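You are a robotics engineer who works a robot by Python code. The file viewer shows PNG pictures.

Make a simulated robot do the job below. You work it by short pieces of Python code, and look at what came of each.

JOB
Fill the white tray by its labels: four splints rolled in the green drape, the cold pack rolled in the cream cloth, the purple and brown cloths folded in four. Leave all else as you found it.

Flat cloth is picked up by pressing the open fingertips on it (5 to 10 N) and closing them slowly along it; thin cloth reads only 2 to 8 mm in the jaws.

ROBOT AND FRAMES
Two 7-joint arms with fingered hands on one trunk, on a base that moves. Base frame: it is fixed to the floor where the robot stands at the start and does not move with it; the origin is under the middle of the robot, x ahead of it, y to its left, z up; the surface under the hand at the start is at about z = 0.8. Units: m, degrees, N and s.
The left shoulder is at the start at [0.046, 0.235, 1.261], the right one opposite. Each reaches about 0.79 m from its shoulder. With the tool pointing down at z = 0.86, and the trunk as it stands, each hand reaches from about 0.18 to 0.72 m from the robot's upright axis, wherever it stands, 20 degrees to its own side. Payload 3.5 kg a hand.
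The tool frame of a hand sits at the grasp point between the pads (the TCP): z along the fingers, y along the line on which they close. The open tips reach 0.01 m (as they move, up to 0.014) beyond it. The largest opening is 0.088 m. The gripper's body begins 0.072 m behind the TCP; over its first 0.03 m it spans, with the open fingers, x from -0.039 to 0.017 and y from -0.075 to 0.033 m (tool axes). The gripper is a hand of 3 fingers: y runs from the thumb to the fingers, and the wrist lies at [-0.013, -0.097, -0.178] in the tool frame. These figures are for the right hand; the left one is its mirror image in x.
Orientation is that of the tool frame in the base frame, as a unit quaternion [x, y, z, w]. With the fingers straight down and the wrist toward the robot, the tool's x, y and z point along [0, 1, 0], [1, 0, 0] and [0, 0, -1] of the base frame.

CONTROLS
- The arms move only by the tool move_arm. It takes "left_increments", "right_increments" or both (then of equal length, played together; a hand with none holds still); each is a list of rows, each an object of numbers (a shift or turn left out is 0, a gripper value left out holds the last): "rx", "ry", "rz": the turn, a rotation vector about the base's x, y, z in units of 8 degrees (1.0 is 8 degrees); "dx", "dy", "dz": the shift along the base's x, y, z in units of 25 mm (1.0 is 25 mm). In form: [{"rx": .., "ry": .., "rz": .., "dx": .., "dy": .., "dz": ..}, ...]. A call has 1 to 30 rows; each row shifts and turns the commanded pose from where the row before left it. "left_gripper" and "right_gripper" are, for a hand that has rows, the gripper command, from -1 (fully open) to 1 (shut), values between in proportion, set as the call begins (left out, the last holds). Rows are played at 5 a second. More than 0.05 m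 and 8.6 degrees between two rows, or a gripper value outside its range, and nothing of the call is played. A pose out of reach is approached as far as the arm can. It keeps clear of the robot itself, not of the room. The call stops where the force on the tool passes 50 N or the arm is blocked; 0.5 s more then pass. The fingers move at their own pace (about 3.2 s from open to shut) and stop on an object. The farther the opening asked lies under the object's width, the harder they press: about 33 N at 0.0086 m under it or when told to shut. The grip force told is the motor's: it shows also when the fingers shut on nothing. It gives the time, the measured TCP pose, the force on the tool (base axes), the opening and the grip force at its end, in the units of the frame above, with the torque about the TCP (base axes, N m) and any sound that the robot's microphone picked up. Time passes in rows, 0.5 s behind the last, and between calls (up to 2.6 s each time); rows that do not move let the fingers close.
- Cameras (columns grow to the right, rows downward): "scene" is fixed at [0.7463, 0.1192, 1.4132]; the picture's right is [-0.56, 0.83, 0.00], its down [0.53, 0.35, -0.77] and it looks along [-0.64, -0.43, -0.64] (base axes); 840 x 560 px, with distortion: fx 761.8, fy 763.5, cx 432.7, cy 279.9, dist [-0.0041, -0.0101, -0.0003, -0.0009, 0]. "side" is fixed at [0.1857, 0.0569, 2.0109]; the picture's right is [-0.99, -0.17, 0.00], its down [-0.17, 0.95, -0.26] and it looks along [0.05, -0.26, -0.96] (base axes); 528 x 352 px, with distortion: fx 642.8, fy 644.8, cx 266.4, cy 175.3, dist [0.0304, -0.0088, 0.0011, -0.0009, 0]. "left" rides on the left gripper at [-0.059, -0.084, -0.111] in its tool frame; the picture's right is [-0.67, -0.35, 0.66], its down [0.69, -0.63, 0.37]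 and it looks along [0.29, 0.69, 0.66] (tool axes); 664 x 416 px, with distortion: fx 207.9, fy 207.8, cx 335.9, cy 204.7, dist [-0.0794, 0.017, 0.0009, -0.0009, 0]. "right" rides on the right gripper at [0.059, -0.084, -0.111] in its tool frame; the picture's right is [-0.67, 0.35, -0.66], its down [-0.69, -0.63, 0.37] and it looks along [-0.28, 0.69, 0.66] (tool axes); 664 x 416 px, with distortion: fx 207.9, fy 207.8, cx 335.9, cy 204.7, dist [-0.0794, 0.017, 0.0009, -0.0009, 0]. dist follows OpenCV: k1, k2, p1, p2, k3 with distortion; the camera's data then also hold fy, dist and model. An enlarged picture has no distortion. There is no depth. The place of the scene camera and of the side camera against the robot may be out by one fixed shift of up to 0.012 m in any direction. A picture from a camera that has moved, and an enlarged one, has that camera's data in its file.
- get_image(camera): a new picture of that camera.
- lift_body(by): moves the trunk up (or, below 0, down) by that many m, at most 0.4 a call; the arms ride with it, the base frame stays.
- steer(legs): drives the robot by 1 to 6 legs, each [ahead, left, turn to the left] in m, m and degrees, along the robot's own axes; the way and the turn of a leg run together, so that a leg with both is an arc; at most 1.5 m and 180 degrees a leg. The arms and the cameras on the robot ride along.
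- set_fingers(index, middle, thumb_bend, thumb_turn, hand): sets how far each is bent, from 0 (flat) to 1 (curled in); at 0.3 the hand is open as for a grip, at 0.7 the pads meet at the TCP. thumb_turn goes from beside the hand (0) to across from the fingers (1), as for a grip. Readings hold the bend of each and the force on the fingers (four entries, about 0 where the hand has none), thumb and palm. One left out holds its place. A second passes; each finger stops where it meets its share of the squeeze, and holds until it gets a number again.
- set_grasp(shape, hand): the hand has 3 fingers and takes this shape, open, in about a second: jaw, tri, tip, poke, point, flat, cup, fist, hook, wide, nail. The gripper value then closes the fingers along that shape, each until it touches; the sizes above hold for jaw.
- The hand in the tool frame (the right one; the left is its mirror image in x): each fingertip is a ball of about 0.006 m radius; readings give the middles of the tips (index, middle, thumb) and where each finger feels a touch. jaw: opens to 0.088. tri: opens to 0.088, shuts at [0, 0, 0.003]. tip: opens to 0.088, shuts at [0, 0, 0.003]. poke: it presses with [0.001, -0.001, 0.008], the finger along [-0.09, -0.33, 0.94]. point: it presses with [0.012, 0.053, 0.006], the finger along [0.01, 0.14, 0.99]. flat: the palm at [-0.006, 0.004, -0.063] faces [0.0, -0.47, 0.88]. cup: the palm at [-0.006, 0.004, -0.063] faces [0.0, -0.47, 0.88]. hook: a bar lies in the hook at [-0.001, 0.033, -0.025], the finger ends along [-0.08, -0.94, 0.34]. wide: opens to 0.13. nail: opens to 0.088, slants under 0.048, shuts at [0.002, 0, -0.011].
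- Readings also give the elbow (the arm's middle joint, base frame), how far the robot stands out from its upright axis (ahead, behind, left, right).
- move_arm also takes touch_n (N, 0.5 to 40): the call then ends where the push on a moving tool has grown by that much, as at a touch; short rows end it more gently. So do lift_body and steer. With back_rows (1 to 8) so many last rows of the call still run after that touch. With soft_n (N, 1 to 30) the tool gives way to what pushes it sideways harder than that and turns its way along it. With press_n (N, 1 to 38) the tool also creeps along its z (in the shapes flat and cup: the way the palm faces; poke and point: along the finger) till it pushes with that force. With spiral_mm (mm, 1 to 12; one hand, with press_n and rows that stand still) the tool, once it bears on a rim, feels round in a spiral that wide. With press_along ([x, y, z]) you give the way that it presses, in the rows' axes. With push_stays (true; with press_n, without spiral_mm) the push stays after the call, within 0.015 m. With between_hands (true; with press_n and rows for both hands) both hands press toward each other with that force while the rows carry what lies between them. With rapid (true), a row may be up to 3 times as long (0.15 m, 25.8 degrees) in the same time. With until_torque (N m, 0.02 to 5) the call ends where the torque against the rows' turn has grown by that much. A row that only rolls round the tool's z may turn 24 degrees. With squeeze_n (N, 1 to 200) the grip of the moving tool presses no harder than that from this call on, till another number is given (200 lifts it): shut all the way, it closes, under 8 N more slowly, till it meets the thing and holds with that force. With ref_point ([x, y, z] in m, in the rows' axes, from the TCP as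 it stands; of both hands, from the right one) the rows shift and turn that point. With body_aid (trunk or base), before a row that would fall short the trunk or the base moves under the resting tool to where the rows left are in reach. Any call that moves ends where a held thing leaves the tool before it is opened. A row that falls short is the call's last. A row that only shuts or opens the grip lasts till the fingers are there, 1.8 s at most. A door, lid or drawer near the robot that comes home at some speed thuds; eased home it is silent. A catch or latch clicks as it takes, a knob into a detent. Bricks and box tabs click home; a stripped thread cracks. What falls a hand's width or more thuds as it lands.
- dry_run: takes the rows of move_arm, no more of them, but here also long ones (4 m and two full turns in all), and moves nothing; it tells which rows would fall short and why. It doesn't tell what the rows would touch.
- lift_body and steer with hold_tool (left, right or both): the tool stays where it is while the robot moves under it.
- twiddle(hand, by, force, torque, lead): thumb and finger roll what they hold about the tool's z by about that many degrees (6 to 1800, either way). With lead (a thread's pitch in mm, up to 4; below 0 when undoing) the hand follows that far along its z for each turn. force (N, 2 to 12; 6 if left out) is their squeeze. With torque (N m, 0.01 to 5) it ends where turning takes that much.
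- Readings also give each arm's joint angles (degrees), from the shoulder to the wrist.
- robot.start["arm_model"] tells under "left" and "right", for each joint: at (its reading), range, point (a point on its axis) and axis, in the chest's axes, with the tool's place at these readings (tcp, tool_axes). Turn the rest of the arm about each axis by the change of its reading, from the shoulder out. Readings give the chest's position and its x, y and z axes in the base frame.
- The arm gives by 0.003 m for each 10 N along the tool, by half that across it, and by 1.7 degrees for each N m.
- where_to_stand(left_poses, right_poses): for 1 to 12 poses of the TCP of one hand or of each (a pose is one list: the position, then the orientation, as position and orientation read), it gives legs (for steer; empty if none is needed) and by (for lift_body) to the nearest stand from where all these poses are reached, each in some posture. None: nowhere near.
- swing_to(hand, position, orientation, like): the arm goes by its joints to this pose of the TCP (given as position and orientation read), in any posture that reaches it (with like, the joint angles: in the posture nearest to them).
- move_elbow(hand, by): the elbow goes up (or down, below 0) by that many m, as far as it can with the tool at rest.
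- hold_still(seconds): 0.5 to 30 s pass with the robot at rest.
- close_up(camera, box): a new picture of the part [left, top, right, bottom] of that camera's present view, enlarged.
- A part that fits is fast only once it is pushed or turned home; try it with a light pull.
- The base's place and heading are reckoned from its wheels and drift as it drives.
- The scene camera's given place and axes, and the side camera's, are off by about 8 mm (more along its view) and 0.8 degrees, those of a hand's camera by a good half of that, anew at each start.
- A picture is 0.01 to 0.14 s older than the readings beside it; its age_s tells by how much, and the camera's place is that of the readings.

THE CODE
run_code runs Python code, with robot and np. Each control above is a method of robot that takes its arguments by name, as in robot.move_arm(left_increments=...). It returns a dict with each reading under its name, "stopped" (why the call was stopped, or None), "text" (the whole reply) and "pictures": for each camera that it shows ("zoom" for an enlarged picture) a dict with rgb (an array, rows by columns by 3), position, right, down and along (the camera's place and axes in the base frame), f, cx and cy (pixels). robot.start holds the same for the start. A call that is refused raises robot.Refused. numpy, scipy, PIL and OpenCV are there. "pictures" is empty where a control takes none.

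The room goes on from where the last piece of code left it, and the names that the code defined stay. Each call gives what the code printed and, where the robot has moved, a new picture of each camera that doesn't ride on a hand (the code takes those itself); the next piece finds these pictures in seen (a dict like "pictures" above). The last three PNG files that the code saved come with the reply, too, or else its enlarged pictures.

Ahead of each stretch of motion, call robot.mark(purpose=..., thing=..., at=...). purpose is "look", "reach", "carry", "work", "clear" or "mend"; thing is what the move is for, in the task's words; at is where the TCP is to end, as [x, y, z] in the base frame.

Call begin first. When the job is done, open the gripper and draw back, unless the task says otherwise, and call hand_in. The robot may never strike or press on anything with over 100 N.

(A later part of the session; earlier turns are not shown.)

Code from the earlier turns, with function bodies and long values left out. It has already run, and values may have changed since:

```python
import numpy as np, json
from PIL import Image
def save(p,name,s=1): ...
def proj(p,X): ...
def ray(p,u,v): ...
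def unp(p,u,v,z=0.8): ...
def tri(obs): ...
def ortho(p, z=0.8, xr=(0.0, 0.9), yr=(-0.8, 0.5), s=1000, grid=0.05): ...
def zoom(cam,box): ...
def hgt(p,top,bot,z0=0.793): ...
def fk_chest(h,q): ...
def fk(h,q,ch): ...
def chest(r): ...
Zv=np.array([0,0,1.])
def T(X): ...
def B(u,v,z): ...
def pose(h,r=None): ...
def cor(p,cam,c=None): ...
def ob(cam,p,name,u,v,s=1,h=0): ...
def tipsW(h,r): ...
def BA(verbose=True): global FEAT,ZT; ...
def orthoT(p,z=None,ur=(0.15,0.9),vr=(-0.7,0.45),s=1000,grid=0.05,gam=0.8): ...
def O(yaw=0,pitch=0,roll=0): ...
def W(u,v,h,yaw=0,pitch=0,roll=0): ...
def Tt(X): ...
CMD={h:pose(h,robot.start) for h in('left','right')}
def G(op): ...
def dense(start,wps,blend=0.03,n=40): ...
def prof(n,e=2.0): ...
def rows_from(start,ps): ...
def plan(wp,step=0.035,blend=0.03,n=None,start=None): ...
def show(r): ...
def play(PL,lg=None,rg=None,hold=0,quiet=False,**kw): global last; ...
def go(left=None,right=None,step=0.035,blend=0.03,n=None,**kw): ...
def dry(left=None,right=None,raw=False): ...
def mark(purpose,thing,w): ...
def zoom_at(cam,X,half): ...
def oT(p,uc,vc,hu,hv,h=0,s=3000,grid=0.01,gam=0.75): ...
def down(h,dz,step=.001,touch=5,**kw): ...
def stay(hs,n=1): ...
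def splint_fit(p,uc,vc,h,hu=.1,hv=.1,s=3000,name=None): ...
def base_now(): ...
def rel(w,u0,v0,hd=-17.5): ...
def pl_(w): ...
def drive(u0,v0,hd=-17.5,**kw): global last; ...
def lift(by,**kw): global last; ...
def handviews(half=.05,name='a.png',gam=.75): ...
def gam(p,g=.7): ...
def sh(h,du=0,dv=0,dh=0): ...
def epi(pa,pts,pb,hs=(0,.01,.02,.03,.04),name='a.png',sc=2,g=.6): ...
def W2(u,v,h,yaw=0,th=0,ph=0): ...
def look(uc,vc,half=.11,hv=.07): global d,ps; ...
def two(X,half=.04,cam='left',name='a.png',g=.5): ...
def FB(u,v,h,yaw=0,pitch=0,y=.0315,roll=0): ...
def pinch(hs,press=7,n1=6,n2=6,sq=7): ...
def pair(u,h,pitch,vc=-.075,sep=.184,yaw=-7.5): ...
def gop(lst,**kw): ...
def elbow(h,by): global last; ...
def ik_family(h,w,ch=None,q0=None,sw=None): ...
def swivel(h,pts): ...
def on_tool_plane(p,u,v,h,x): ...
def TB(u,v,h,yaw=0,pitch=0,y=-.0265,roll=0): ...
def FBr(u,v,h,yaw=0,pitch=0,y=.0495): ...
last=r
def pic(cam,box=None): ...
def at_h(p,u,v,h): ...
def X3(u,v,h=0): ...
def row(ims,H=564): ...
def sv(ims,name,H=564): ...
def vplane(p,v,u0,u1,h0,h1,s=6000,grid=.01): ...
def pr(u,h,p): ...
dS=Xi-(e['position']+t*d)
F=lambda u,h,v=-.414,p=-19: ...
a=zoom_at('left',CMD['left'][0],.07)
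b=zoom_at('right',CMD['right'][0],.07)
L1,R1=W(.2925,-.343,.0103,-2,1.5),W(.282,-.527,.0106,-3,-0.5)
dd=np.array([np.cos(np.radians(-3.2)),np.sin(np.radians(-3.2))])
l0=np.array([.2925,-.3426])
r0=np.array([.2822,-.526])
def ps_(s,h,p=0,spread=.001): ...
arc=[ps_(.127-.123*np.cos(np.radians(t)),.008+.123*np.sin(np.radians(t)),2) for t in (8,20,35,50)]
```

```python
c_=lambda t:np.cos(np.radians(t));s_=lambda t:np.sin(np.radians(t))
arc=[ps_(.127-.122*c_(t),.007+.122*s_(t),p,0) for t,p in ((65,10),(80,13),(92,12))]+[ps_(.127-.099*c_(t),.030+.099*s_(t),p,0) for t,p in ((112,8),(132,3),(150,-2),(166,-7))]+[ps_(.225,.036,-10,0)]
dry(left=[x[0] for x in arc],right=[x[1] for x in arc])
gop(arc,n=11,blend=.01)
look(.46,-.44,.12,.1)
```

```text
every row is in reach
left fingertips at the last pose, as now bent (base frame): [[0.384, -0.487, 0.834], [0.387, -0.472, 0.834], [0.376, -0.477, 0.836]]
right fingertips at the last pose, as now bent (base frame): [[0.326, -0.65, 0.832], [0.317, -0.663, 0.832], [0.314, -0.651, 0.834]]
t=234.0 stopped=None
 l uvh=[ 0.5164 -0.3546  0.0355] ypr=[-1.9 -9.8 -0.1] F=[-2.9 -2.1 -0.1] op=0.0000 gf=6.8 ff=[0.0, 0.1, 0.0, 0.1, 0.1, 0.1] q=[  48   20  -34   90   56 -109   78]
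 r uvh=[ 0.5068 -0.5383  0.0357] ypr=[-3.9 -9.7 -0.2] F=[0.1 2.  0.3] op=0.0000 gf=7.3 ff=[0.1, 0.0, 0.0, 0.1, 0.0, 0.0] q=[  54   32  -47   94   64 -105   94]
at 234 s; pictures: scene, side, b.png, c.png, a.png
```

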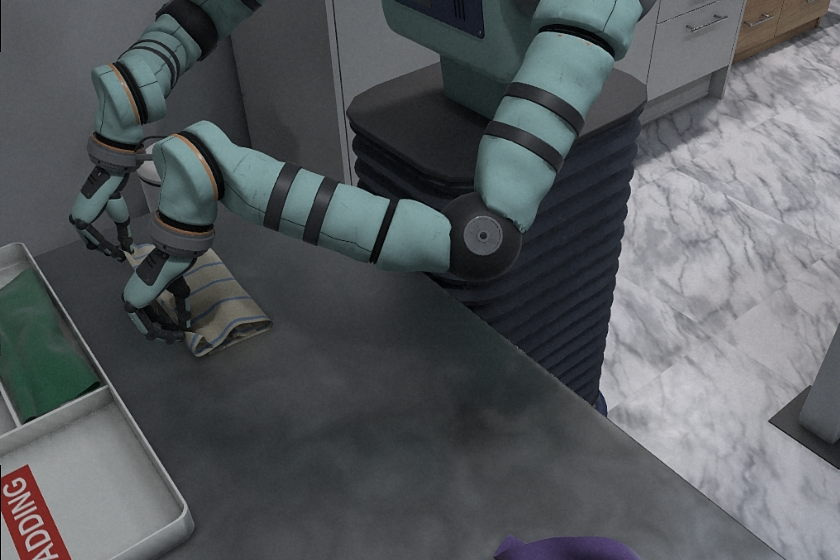

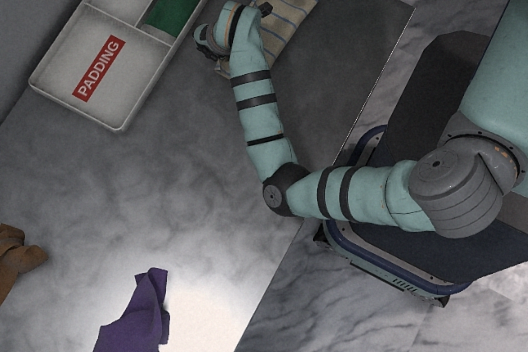

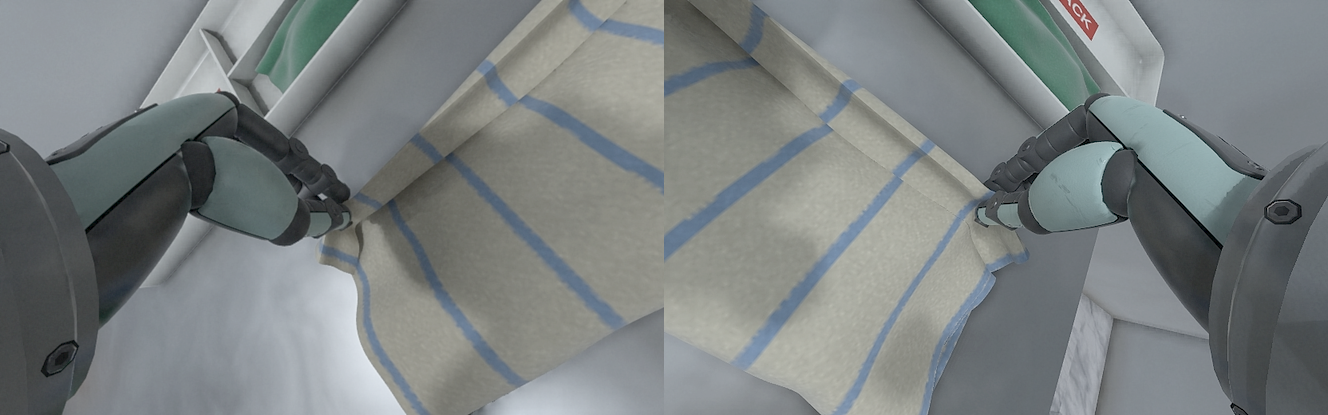

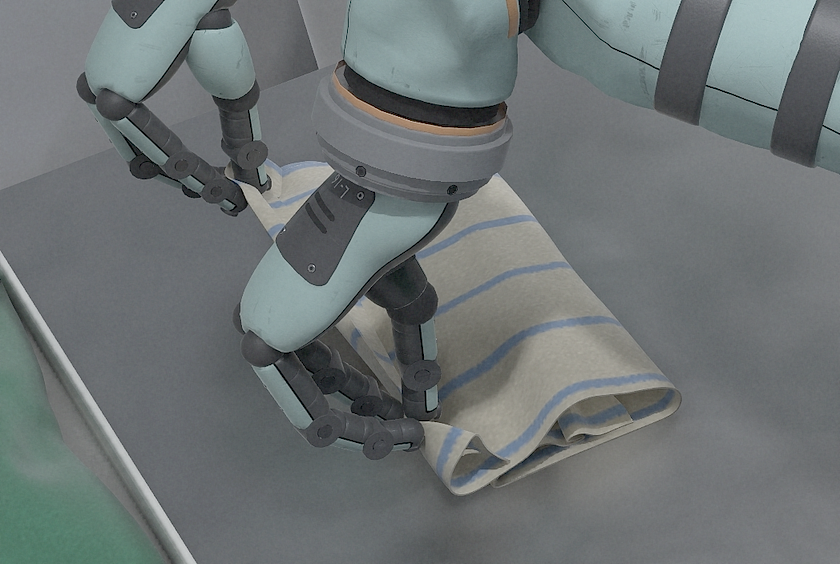

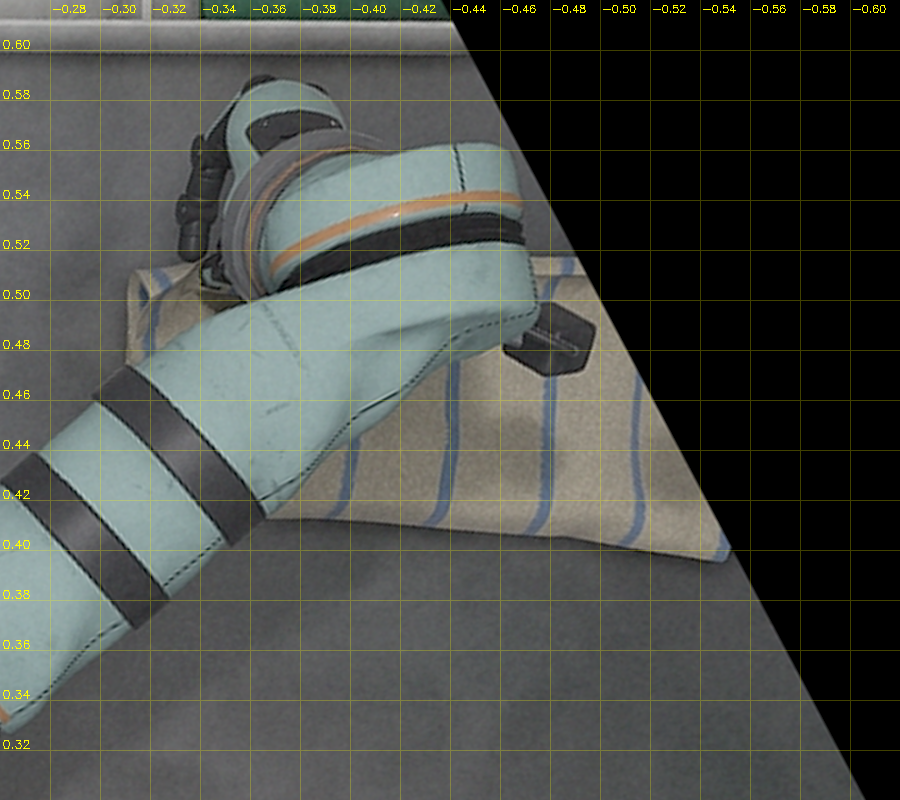

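```python
gop([ps_(.229,.028,-6,0)],n=2,quiet=True)
l,r=CMD['left'],CMD['right']
mark('clear','cream cloth',ps_(.225,.052,6,0)[0])
play({'left':[l,l,(l[0]+Zv*.002,l[1])],'right':[r,r,(r[0]+Zv*.002,r[1])]},lg=G(.024),rg=G(.024),quiet=True)
go(left=[W(.515,-.345,.048,-2,0),W(.49,-.27,.06,0,0)],right=[ps_(.226,.046,0,0)[1],W(.497,-.52,.056,-3,12)],n=6,blend=.01)
e=zoom_at('scene',X3(.48,-.44,.02),.09);b=zoom_at('right',X3(.49,-.47,.02),.07);a=zoom_at('left',X3(.49,-.40,.02),.08)
Image.fromarray(gam(e,.7)).resize((1260,846),Image.BICUBIC).save('a.png')
Image.fromarray(np.hstack([gam(a,.7),gam(b,.7)])).save('b.png')
```

```text
t=238.0 stopped=None
 l uvh=[ 0.4897 -0.2698  0.0602] ypr=[ 0.   0.4 -0.3] F=[-1.4 -2.2  1.4] op=0.0232 gf=0.0 ff=[0.0, 0.0, 0.0, 0.0, 0.0, 0.0] q=[  36   34  -29  110   52 -105   78]
 r uvh=[ 0.4972 -0.5197  0.0565] ypr=[-2.8 12.1 -0.1] F=[ 0.2 -1.8  0.2] op=0.0240 gf=0.0 ff=[0.1, 0.0, 0.0, 0.1, 0.0, 0.0] q=[  48   33  -53  108   38 -102  102]
at 238 s; pictures: scene, side, a.png, b.png
```

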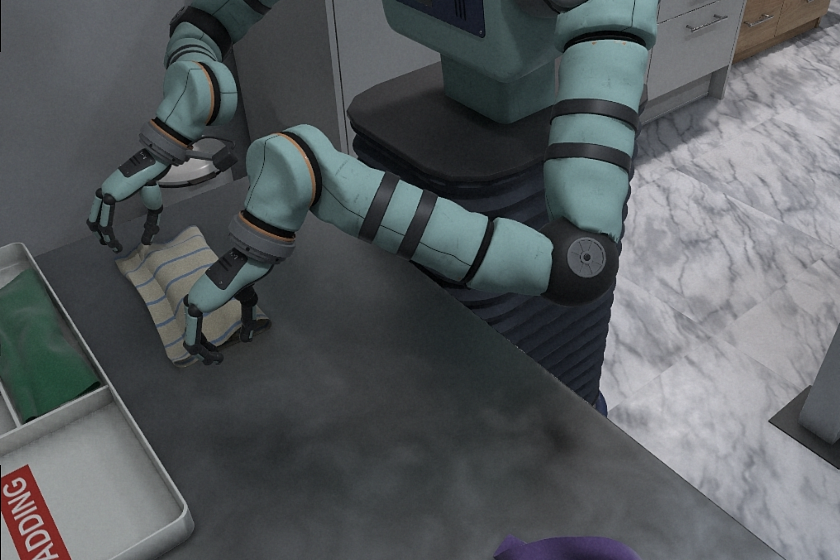

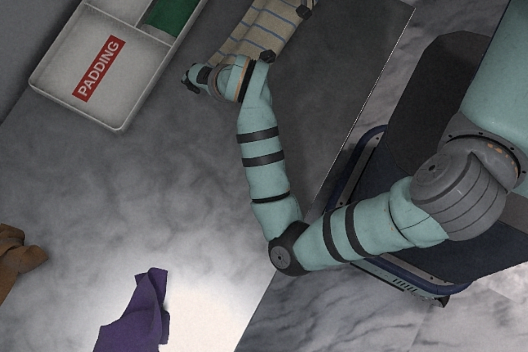

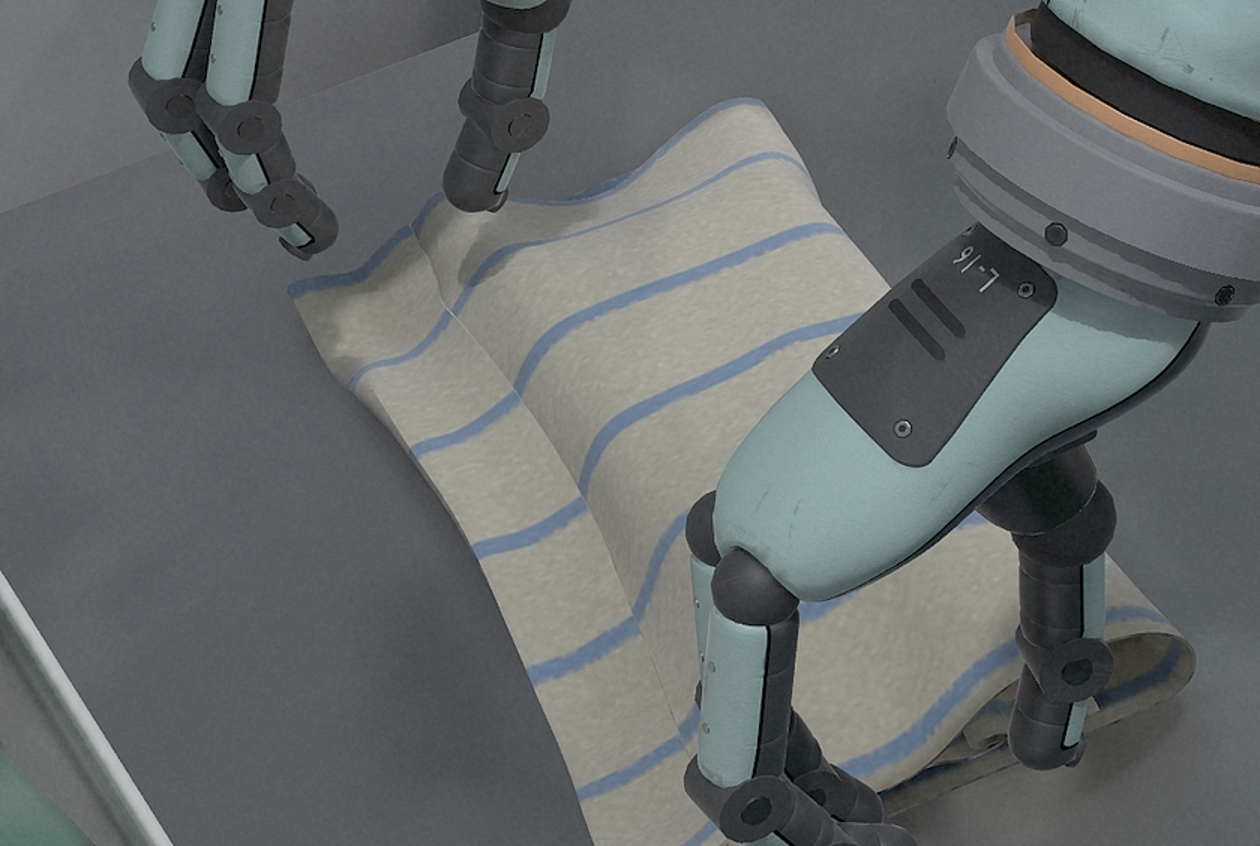

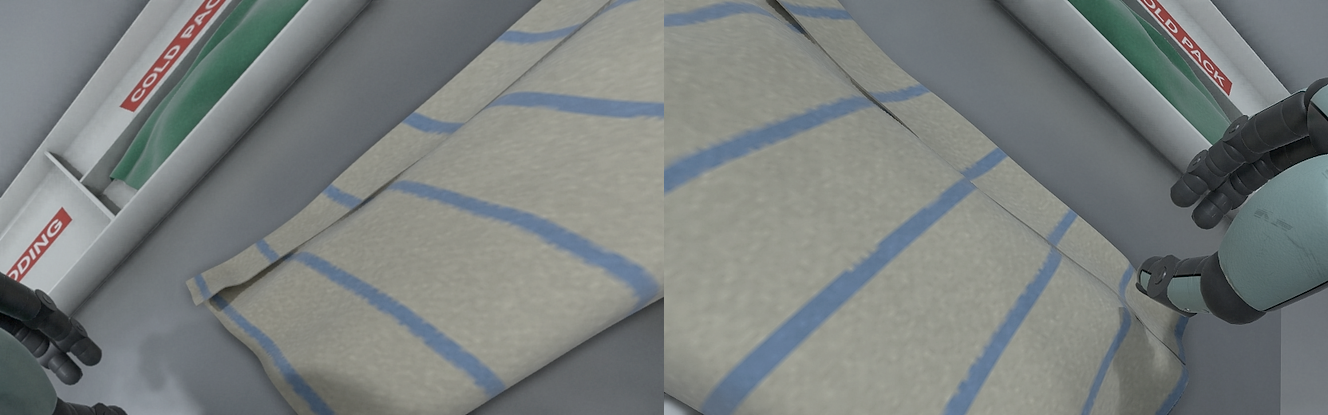

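```python
e3=dict(e);e3['position']=e['position']+dS
sc={7:(412,228),6:(450,312),5:(517,392),4:(582,497),3:(637,620),2:(683,740)}
lf={2:(272,259),3:(353,206),4:(452,130)}
rt={3:(136,30),4:(206,97),5:(306,177),6:(392,247)}
for k in lf:
    X,res=tri([(e3,sc[k][0]/1.5,sc[k][1]/1.5),(a,*lf[k])]);print('L',k,Tt(X).round(4),res)
for k in rt:
    X,res=tri([(e3,sc[k][0]/1.5,sc[k][1]/1.5),(b,*rt[k])]);print('R',k,Tt(X).round(4),res)
cr={5:((412,455),(338,155)),4:((477,550),(260,90))}
for k in cr:
    X,res=tri([(e3,cr[k][0][0]/1.5,cr[k][0][1]/1.5),(b,*cr[k][1])]);print('crest',k,Tt(X).round(4),res)
for k,(p1,p2) in {3:((530,677),(328,188)),2:((580,797),(259,241))}.items():
    X,res=tri([(e3,p1[0]/1.5,p1[1]/1.5),(a,*p2)]);print('crest',k,Tt(X).round(4),res)
a2=zoom_at('left',X3(.50,-.36,.012),.03);b2=zoom_at('right',X3(.495,-.42,.012),.035)
Image.fromarray(np.hstack([gam(a2,.7),gam(b2,.7)])).save('b.png')
s=zoom_at('side',X3(.47,-.43,.0),.12)
Image.fromarray(oT(s,.47,-.43,.09,.15,0.015,s=4000,grid=.02)).save('a.png')
```

```text
L 2 [ 0.5102 -0.368   0.0087] [0.0005 0.0005]
L 3 [ 0.5021 -0.4064  0.0095] [0.0004 0.0004]
L 4 [ 0.4958 -0.4464  0.0132] [0.0009 0.0009]
R 3 [ 0.5008 -0.3884  0.0201] [0.0063 0.0063]
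R 4 [ 0.4941 -0.4193  0.0279] [0.0095 0.0095]
R 5 [ 0.4918 -0.4574  0.0296] [0.0101 0.0101]
R 6 [ 0.4921 -0.4967  0.0263] [0.0103 0.0103]
crest 5 [ 0.5155 -0.4603  0.0215] [0.0111 0.0111]
crest 4 [ 0.5164 -0.4242  0.021 ] [0.0102 0.0102]
crest 3 [ 0.5248 -0.4141  0.0012] [0.0003 0.0003]
crest 2 [ 5.311e-01 -3.750e-01 -1.000e-04] [0. 0.]
at 238 s; pictures: b.png, a.png
```

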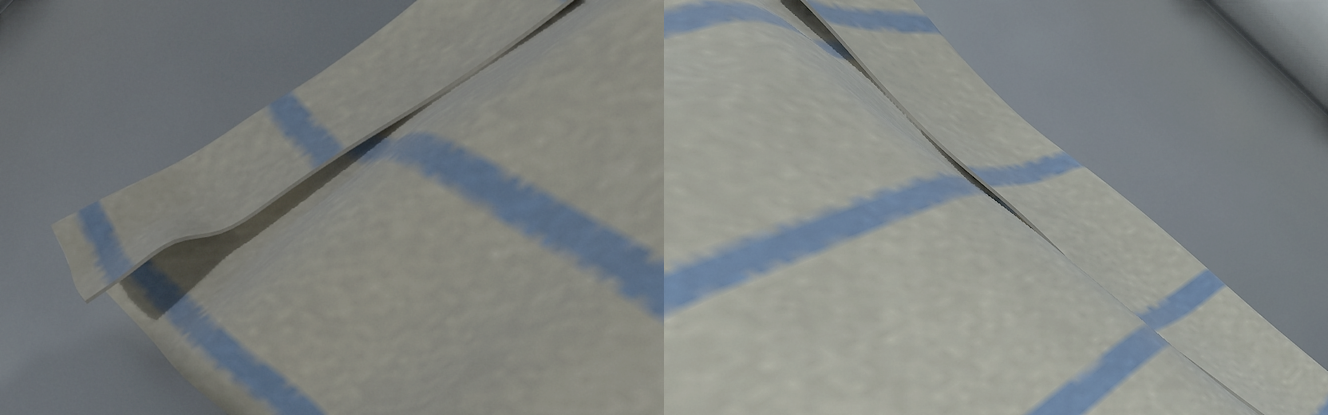

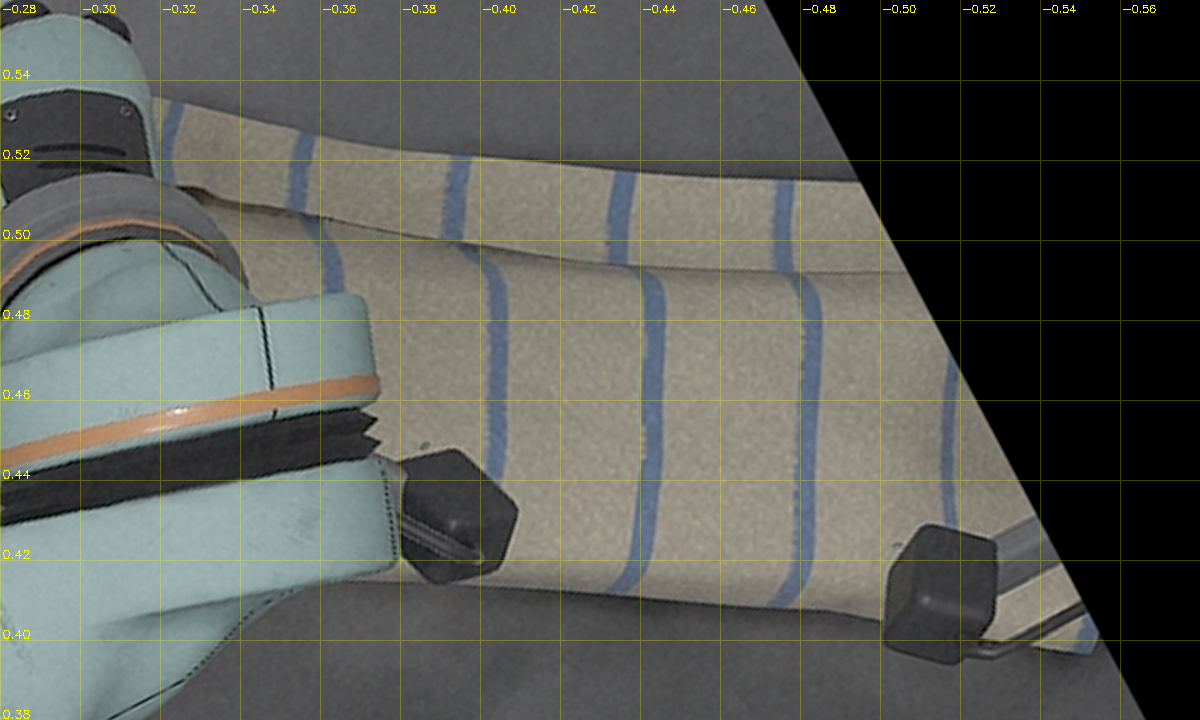

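```python
Tm=lambda u,v,h,p=27,yaw=-6: FB(u,v,h,yaw,p,-.0185)
wl=[Tm(.490,-.32,.048,14,-3),Tm(.497,-.347,.028,27),Tm(.503,-.348,.0125,27)]
wr=[W(.48,-.575,.06,-3,8),W(.47,-.615,.06,-3,2),W(.468,-.62,.06,-3,0)]
mark('reach','cream cloth',wl[-1])
go(left=wl,right=wr,n=9,blend=.01)
print([Tt(x).round(4) for x in tipsW('left',last)])
two(X3(.51,-.35,.01),.04,'left','a.png',.7)
```

```text
t=240.2 stopped=None
 l uvh=[ 0.5182 -0.35    0.0235] ypr=[-5.8 26.9  0.1] F=[-0.8 -2.1  1.2] op=0.0232 gf=0.1 ff=[0.1, 0.0, 0.0, 0.1, 0.0, 0.0] q=[ 33  29 -46 104   4 -72  83]
 r uvh=[ 0.4672 -0.6207  0.0601] ypr=[-3.1 -0.1  0.1] F=[1.  1.1 0.2] op=0.0240 gf=0.2 ff=[0.0, 0.1, 0.1, 0.0, 0.0, 0.1] q=[ 43  50 -45 116  58 -99  95]
[array([ 0.5353, -0.3563,  0.0287]), array([ 0.5363, -0.342 ,  0.0292]), array([ 0.503 , -0.3486,  0.0126])]
at 240 s; pictures: scene, side, a.png
```

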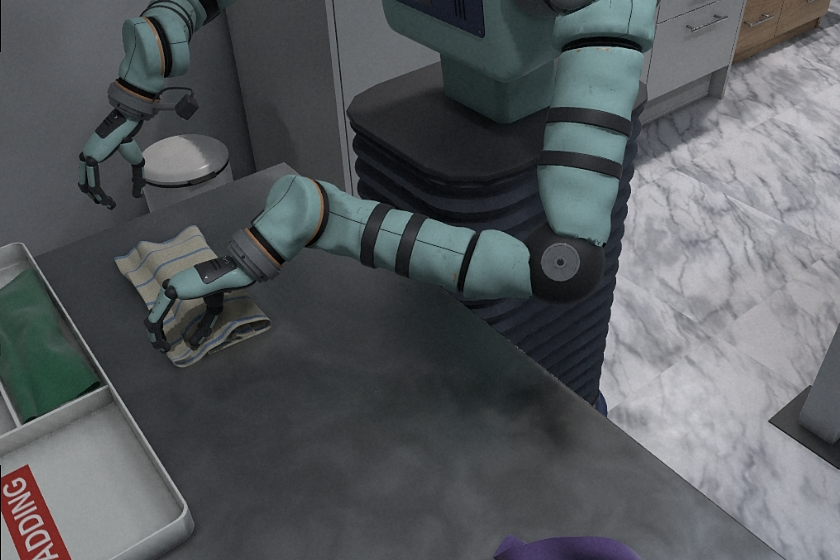

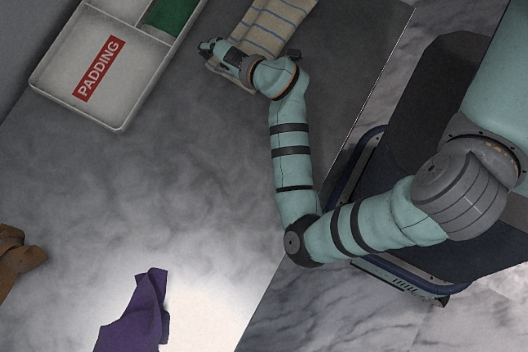

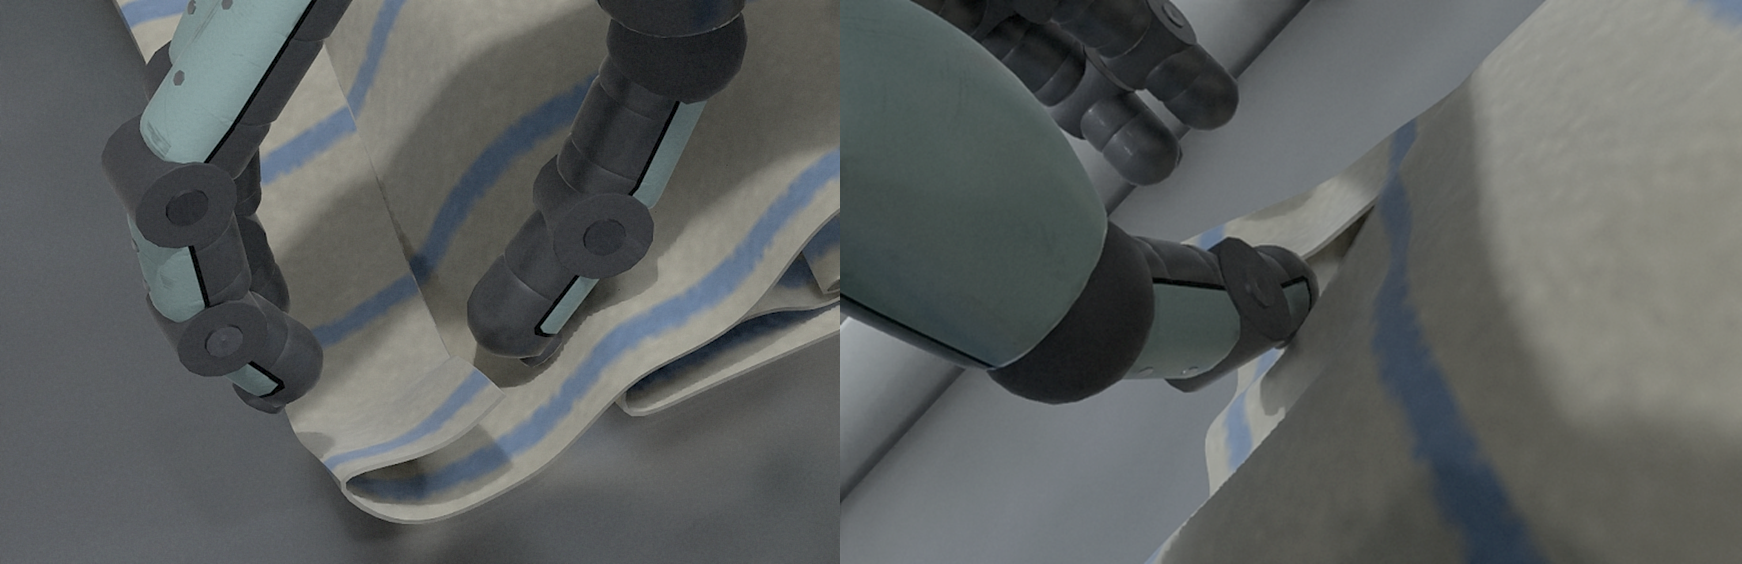

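```python
wl=[Tm(.506,-.345,.0095),Tm(.511,-.344,.0082),Tm(.518,-.344,.0082),Tm(.525,-.347,.0095,29)]
mark('work','cream cloth',Tm(.55,-.42,.011))
play({'left':wl})
two(X3(.52,-.36,.01),.05,'left','a.png',.7)
```

```text
t=241.5 stopped=None
 l uvh=[ 0.5395 -0.3495  0.0217] ypr=[-6.2 28.9 -0.1] F=[-0.9 -1.3 -1. ] op=0.0232 gf=0.0 ff=[0.0, 0.1, 0.0, 0.1, 0.0, 0.0] q=[ 35  28 -46  99   2 -66  83]
 r uvh=[ 0.4672 -0.6205  0.0601] ypr=[-3.1 -0.1  0.1] F=[1.1 1.2 0.2] op=0.0240 gf=0.2 ff=[0.0, 0.0, 0.0, 0.1, 0.0, 0.0] q=[ 43  50 -45 116  58 -99  95]
at 241 s; pictures: scene, side, a.png
```

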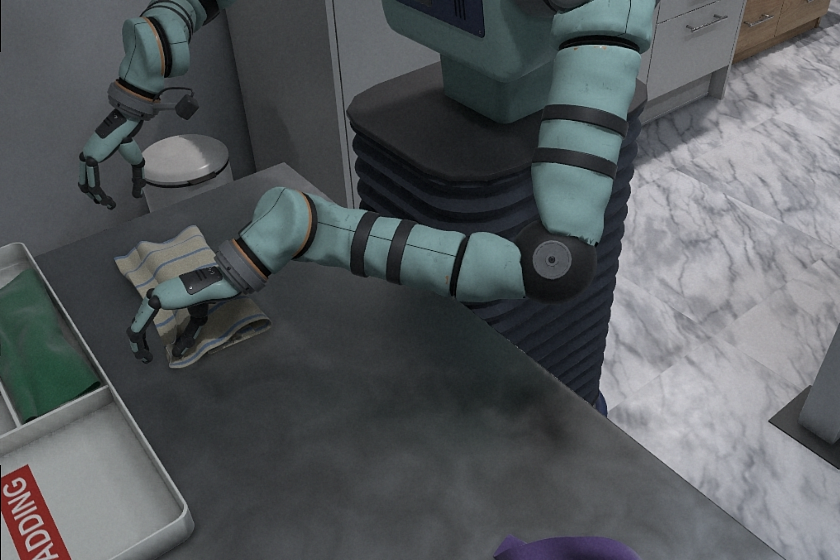

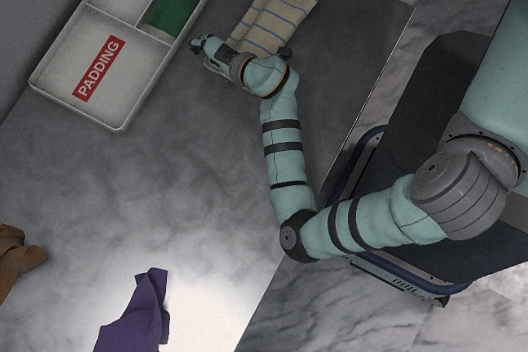

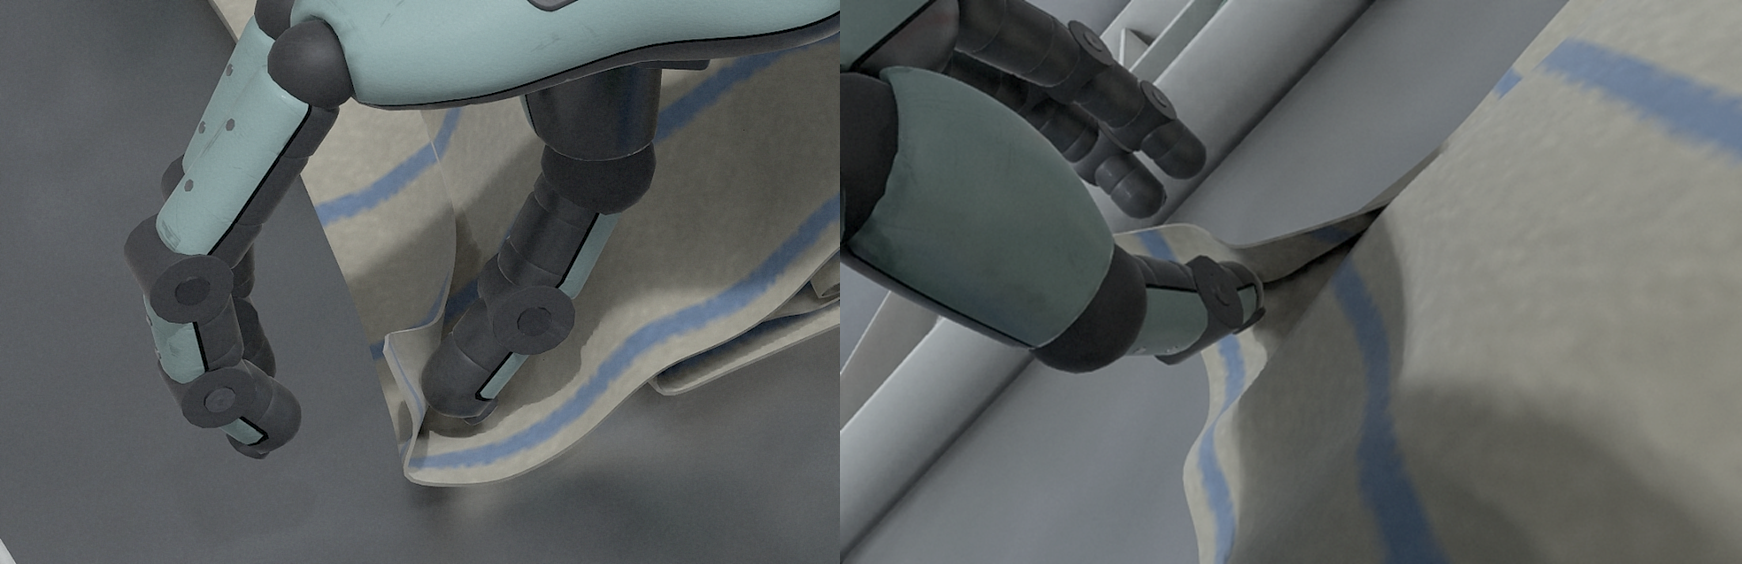

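```python
wl=[Tm(.533,-.351,.0105,29),Tm(.541,-.360,.011,29),Tm(.544,-.378,.011,28),Tm(.541,-.40,.0115,27),Tm(.538,-.422,.012,25),Tm(.537,-.44,.012,24)]
play({'left':wl})
e=zoom_at('scene',X3(.50,-.44,.01),.1);b=zoom_at('right',X3(.50,-.52,.01),.08);a=zoom_at('left',X3(.52,-.46,.01),.08)
Image.fromarray(gam(e,.7)).resize((1260,846),Image.BICUBIC).save('a.png')
Image.fromarray(np.hstack([gam(a,.7),gam(b,.7)])).save('b.png')
```

```text
t=243.2 stopped=None
 l uvh=[ 0.5526 -0.4409  0.0215] ypr=[-5.7 24.3  0.3] F=[-0.6  0.   0.6] op=0.0232 gf=0.0 ff=[0.0, 0.0, 0.0, 0.0, 0.0, 0.0] q=[ 43  13 -47  86   4 -74  82]
 r uvh=[ 0.4672 -0.621   0.06  ] ypr=[-3.1 -0.1  0.1] F=[1.  1.2 0.1] op=0.0240 gf=0.0 ff=[0.0, 0.1, 0.1, 0.0, 0.0, 0.0] q=[ 43  50 -45 116  58 -99  95]
at 243 s; pictures: scene, side, a.png, b.png
```

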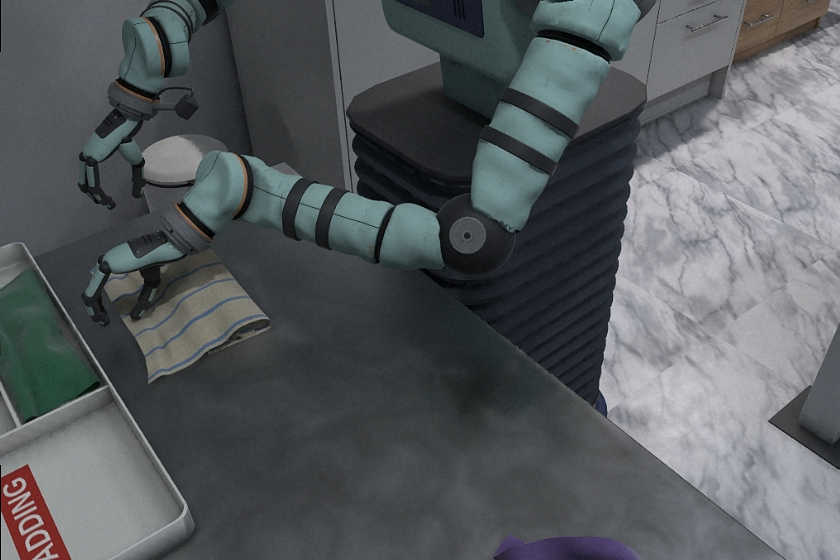

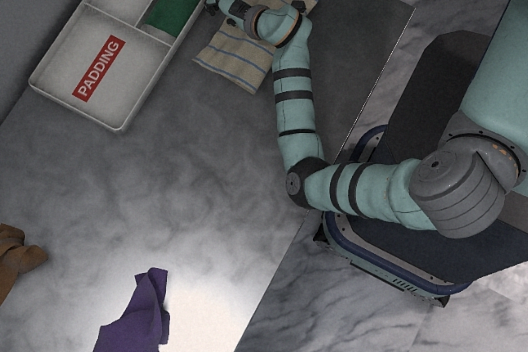

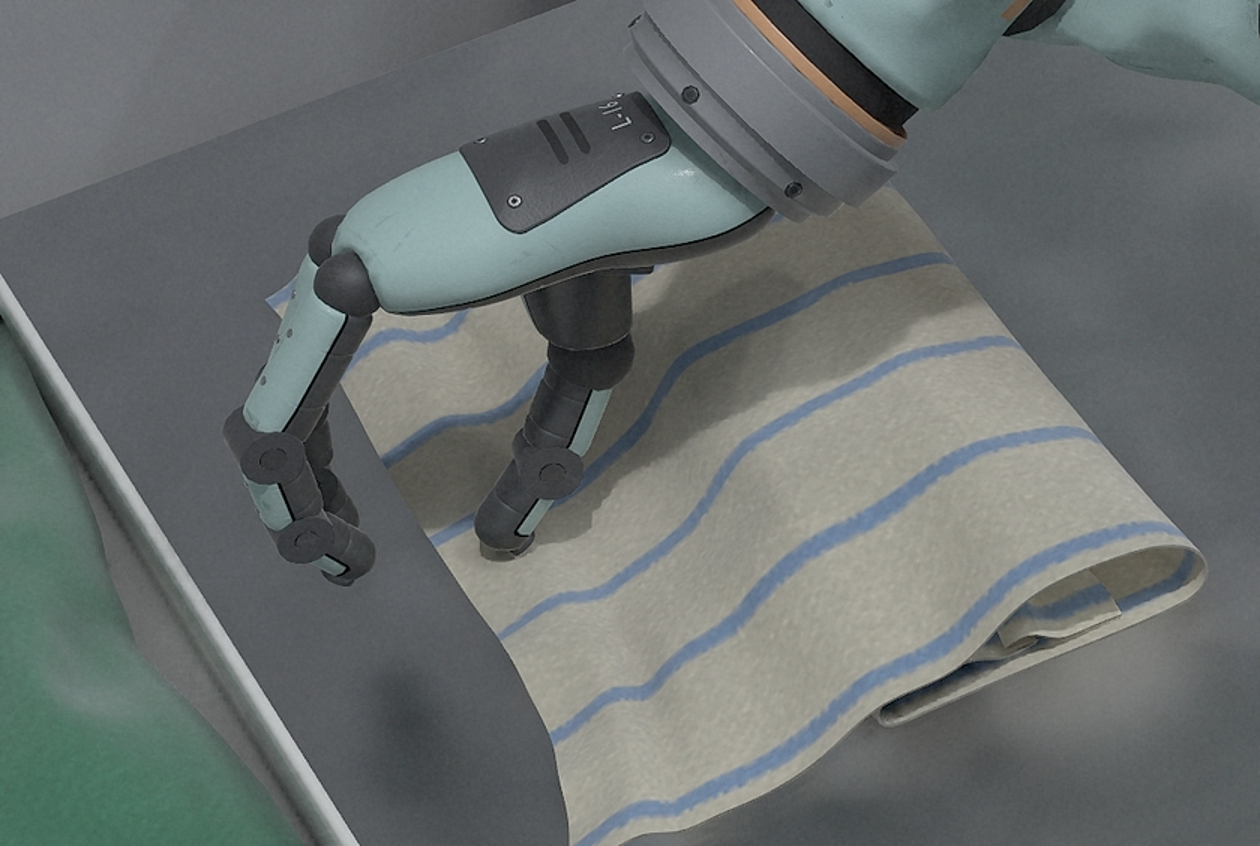

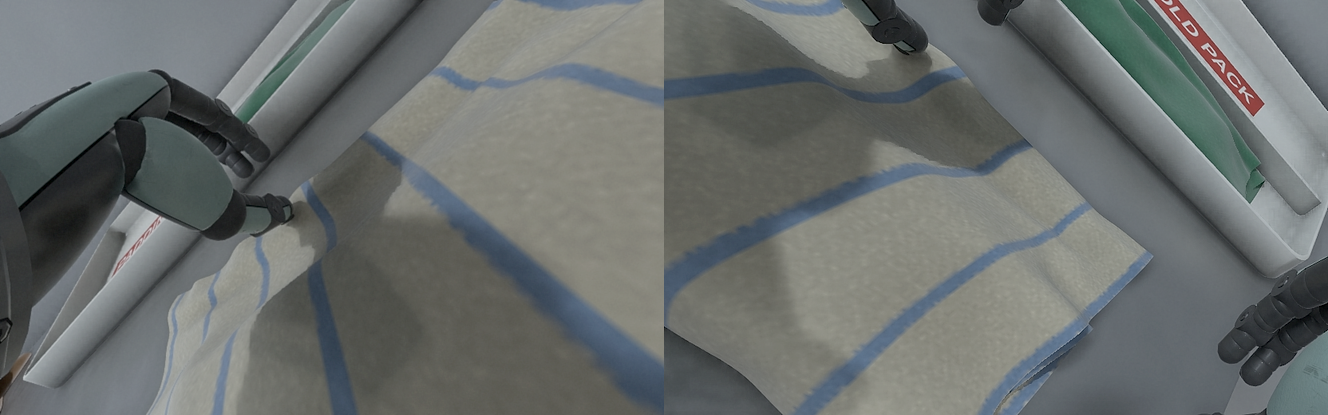

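```python
am=robot.start['arm_model']['right'];print(am)
print(last['chest position'],last['chest axes'],last['trunk travel left (down, up)'],last['stands out'])
print(robot.where_to_stand(right_poses=[pl_(W(.752,-.495,.017,-1,0)),pl_(W(.74,-.495,.08,-1,0))])['text'])
for u0,v0 in[(-.01,-.26),(-.01,-.33)]:
  for p in (0,8):
    print(u0,v0,p);dry(right=[rel(W(.752,-.495,.017,-1,p),u0,v0)])
```

```text
{'at': [-24.18, 102.72, -0.14, 131.77, 54.78, -43.97, 76.81], 'range': [[-66.0, 170.0], [-23.0, 147.0], [-147.0, 147.0], [2.0, 144.0], [-164.0, 164.0], [-164.0, 164.0], [-172.0, 172.0]], 'point': [[0.0376, -0.1709, 0.0014], [0.0294, -0.2377, 0.0032], [0.0265, -0.3256, 0.0238], [0.046, -0.5343, 0.0606], [0.127, -0.5066, 0.0174], [0.2634, -0.3984, -0.069], [0.2988, -0.3985, -0.1111]], 'axis': [[-0.0006, -0.9548, 0.2972], [-0.913, 0.1218, 0.3893], [-0.0324, -0.9731, 0.2283], [0.4089, 0.1955, 0.8914], [0.7018, 0.557, -0.4441], [0.9679, -0.1947, 0.159], [0.6422, -0.0023, -0.7665]], 'slides': [False, False, False, False, False, False, False], 'tcp': [0.3693, -0.3863, -0.2416], 'tool_axes': [[-0.0021, 1.0, -0.0047], [0.9987, 0.0024, 0.0516], [0.0516, -0.0046, -0.9987]]}
[-0.1497, -0.399, 1.1627] [[0.9456, -0.2996, -0.1264], [0.3022, 0.9532, 0.0011], [0.1202, -0.0392, 0.992]] [-0.239, 0.215] [0.62, 0.26, 0.33, 0.5]
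legs: [[0.075, 0.075, 0.0], [0.0, 0.0, 15.0]]
by: -0.1
-0.01 -0.26 0
right hand would fall short: row 1 (row 1: the arm is stretched; short by 0.033 m and 0.0 degrees; the last pose is in reach with the trunk moved by -0.15 m; with body_aid the robot looks for a place from which the rows are in reach)
right fingertips at the last pose, as now bent (base frame): [[0.515, -0.854, 0.815], [0.51, -0.867, 0.815], [0.478, -0.846, 0.815]]
-0.01 -0.26 8
right hand would fall short: row 1 (row 1: the arm is stretched; short by 0.015 m and 0.0 degrees; the last pose is in reach with the trunk moved by -0.1 m; with body_aid the robot looks for a place from which the rows are in reach)
right fingertips at the last pose, as now bent (base frame): [[0.515, -0.854, 0.818], [0.51, -0.867, 0.818], [0.479, -0.847, 0.812]]
-0.01 -0.33 0
right hand would fall short: row 1 (row 1: the arm is stretched; short by 0.035 m and 0.0 degrees; the last pose is in reach with the trunk moved by -0.15 m; with body_aid the robot looks for a place from which the rows are in reach)
right fingertips at the last pose, as now bent (base frame): [[0.536, -0.787, 0.815], [0.531, -0.8, 0.815], [0.499, -0.78, 0.815]]
-0.01 -0.33 8
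right hand would fall short: row 1 (row 1: the arm is stretched; short by 0.019 m and 1.0 degrees; the last pose is in reach with the trunk moved by -0.1 m; with body_aid the robot looks for a place from which the rows are in reach)
right fingertips at the last pose, as now bent (base frame): [[0.536, -0.787, 0.818], [0.532, -0.8, 0.818], [0.5, -0.78, 0.812]]
at 243 s; pictures: scene, side
```

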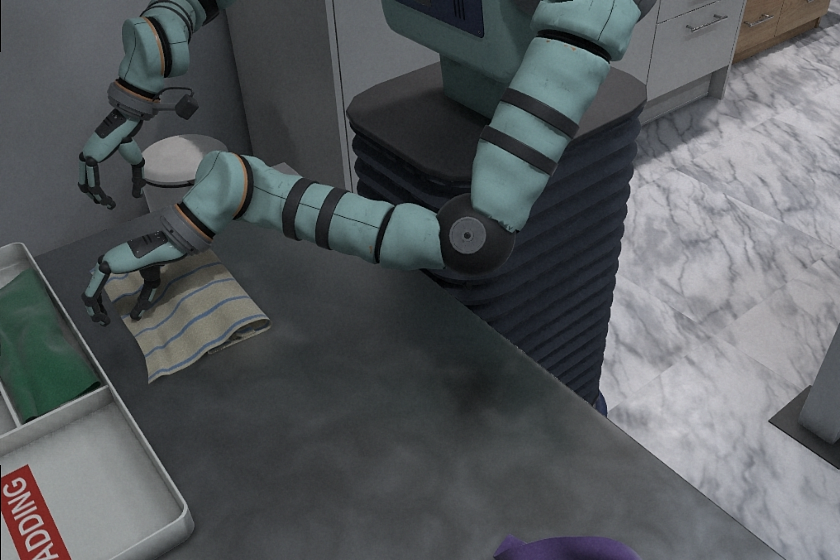

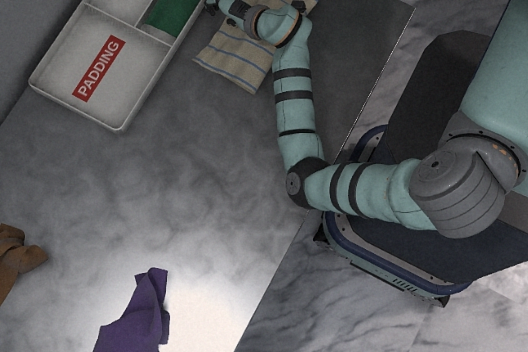

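```python
s=pic('side',[290,0,528,330]);e=pic('scene',[300,0,720,420])
Image.fromarray(gam(s,.55)).save('a.png');Image.fromarray(gam(e,.5)).save('b.png')
print(s['rgb'].shape,e['rgb'].shape)
Image.fromarray(oT(pic('side'),.1,-.2,.3,.4,-.8,s=1200,grid=.05,gam=.55)).save('c.png')
```

```text
(354, 528, 3) (564, 840, 3)
at 243 s; pictures: a.png, b.png, c.png
```

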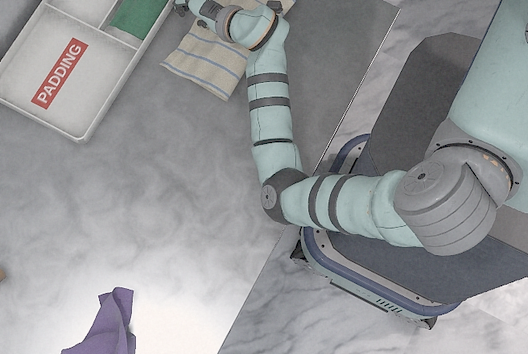

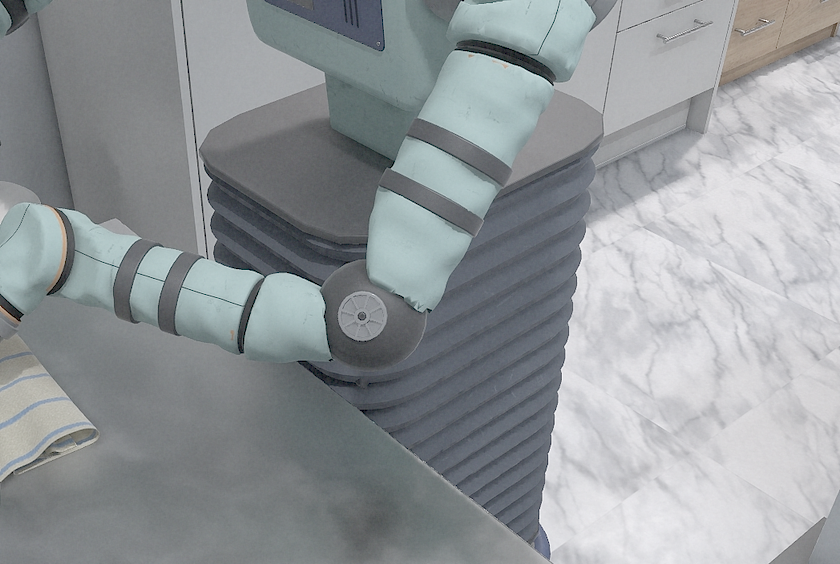

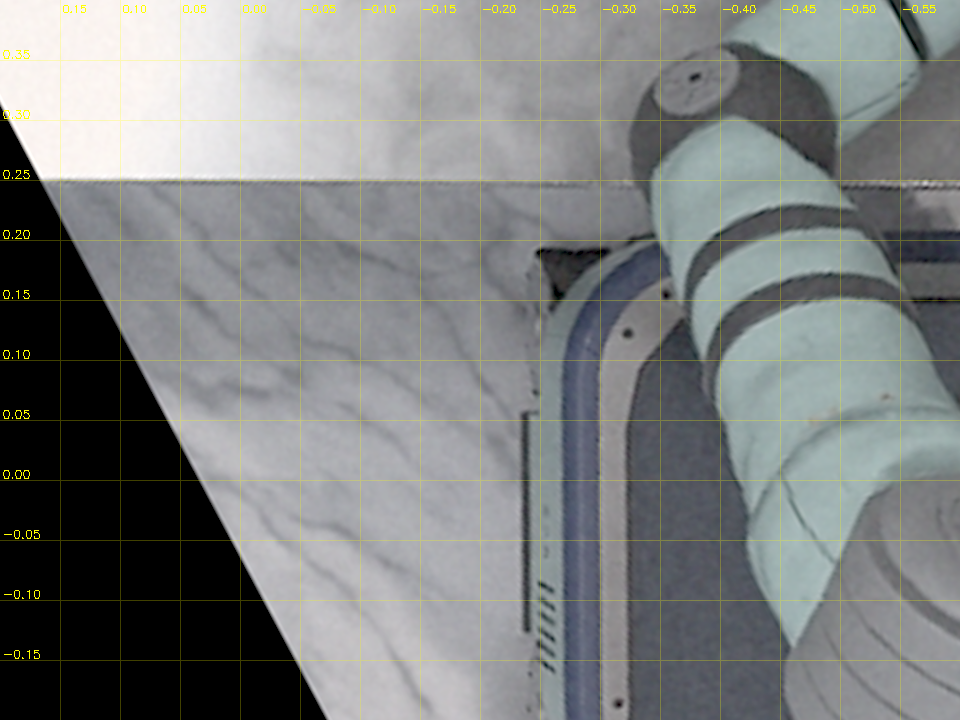

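```python
dry(right=[rel(W(.752,-.495,.017,-1,0),-.01,-.314,-3.5)])
dry(right=[rel(W(.755,-.495,.09,-1,0),-.01,-.314,-3.5)])
dry(right=[rel(W(.45,-.447,.013,-3,0),-.01,-.314,-3.5)])
```

```text
every row is in reach
right fingertips at the last pose, as now bent (base frame): [[0.412, -0.957, 0.815], [0.405, -0.969, 0.815], [0.378, -0.941, 0.815]]
every row is in reach
right fingertips at the last pose, as now bent (base frame): [[0.415, -0.958, 0.888], [0.407, -0.97, 0.888], [0.381, -0.943, 0.888]]
every row is in reach
right fingertips at the last pose, as now bent (base frame): [[0.181, -0.757, 0.811], [0.173, -0.769, 0.811], [0.148, -0.74, 0.811]]
at 243 s; pictures: scene, side
```

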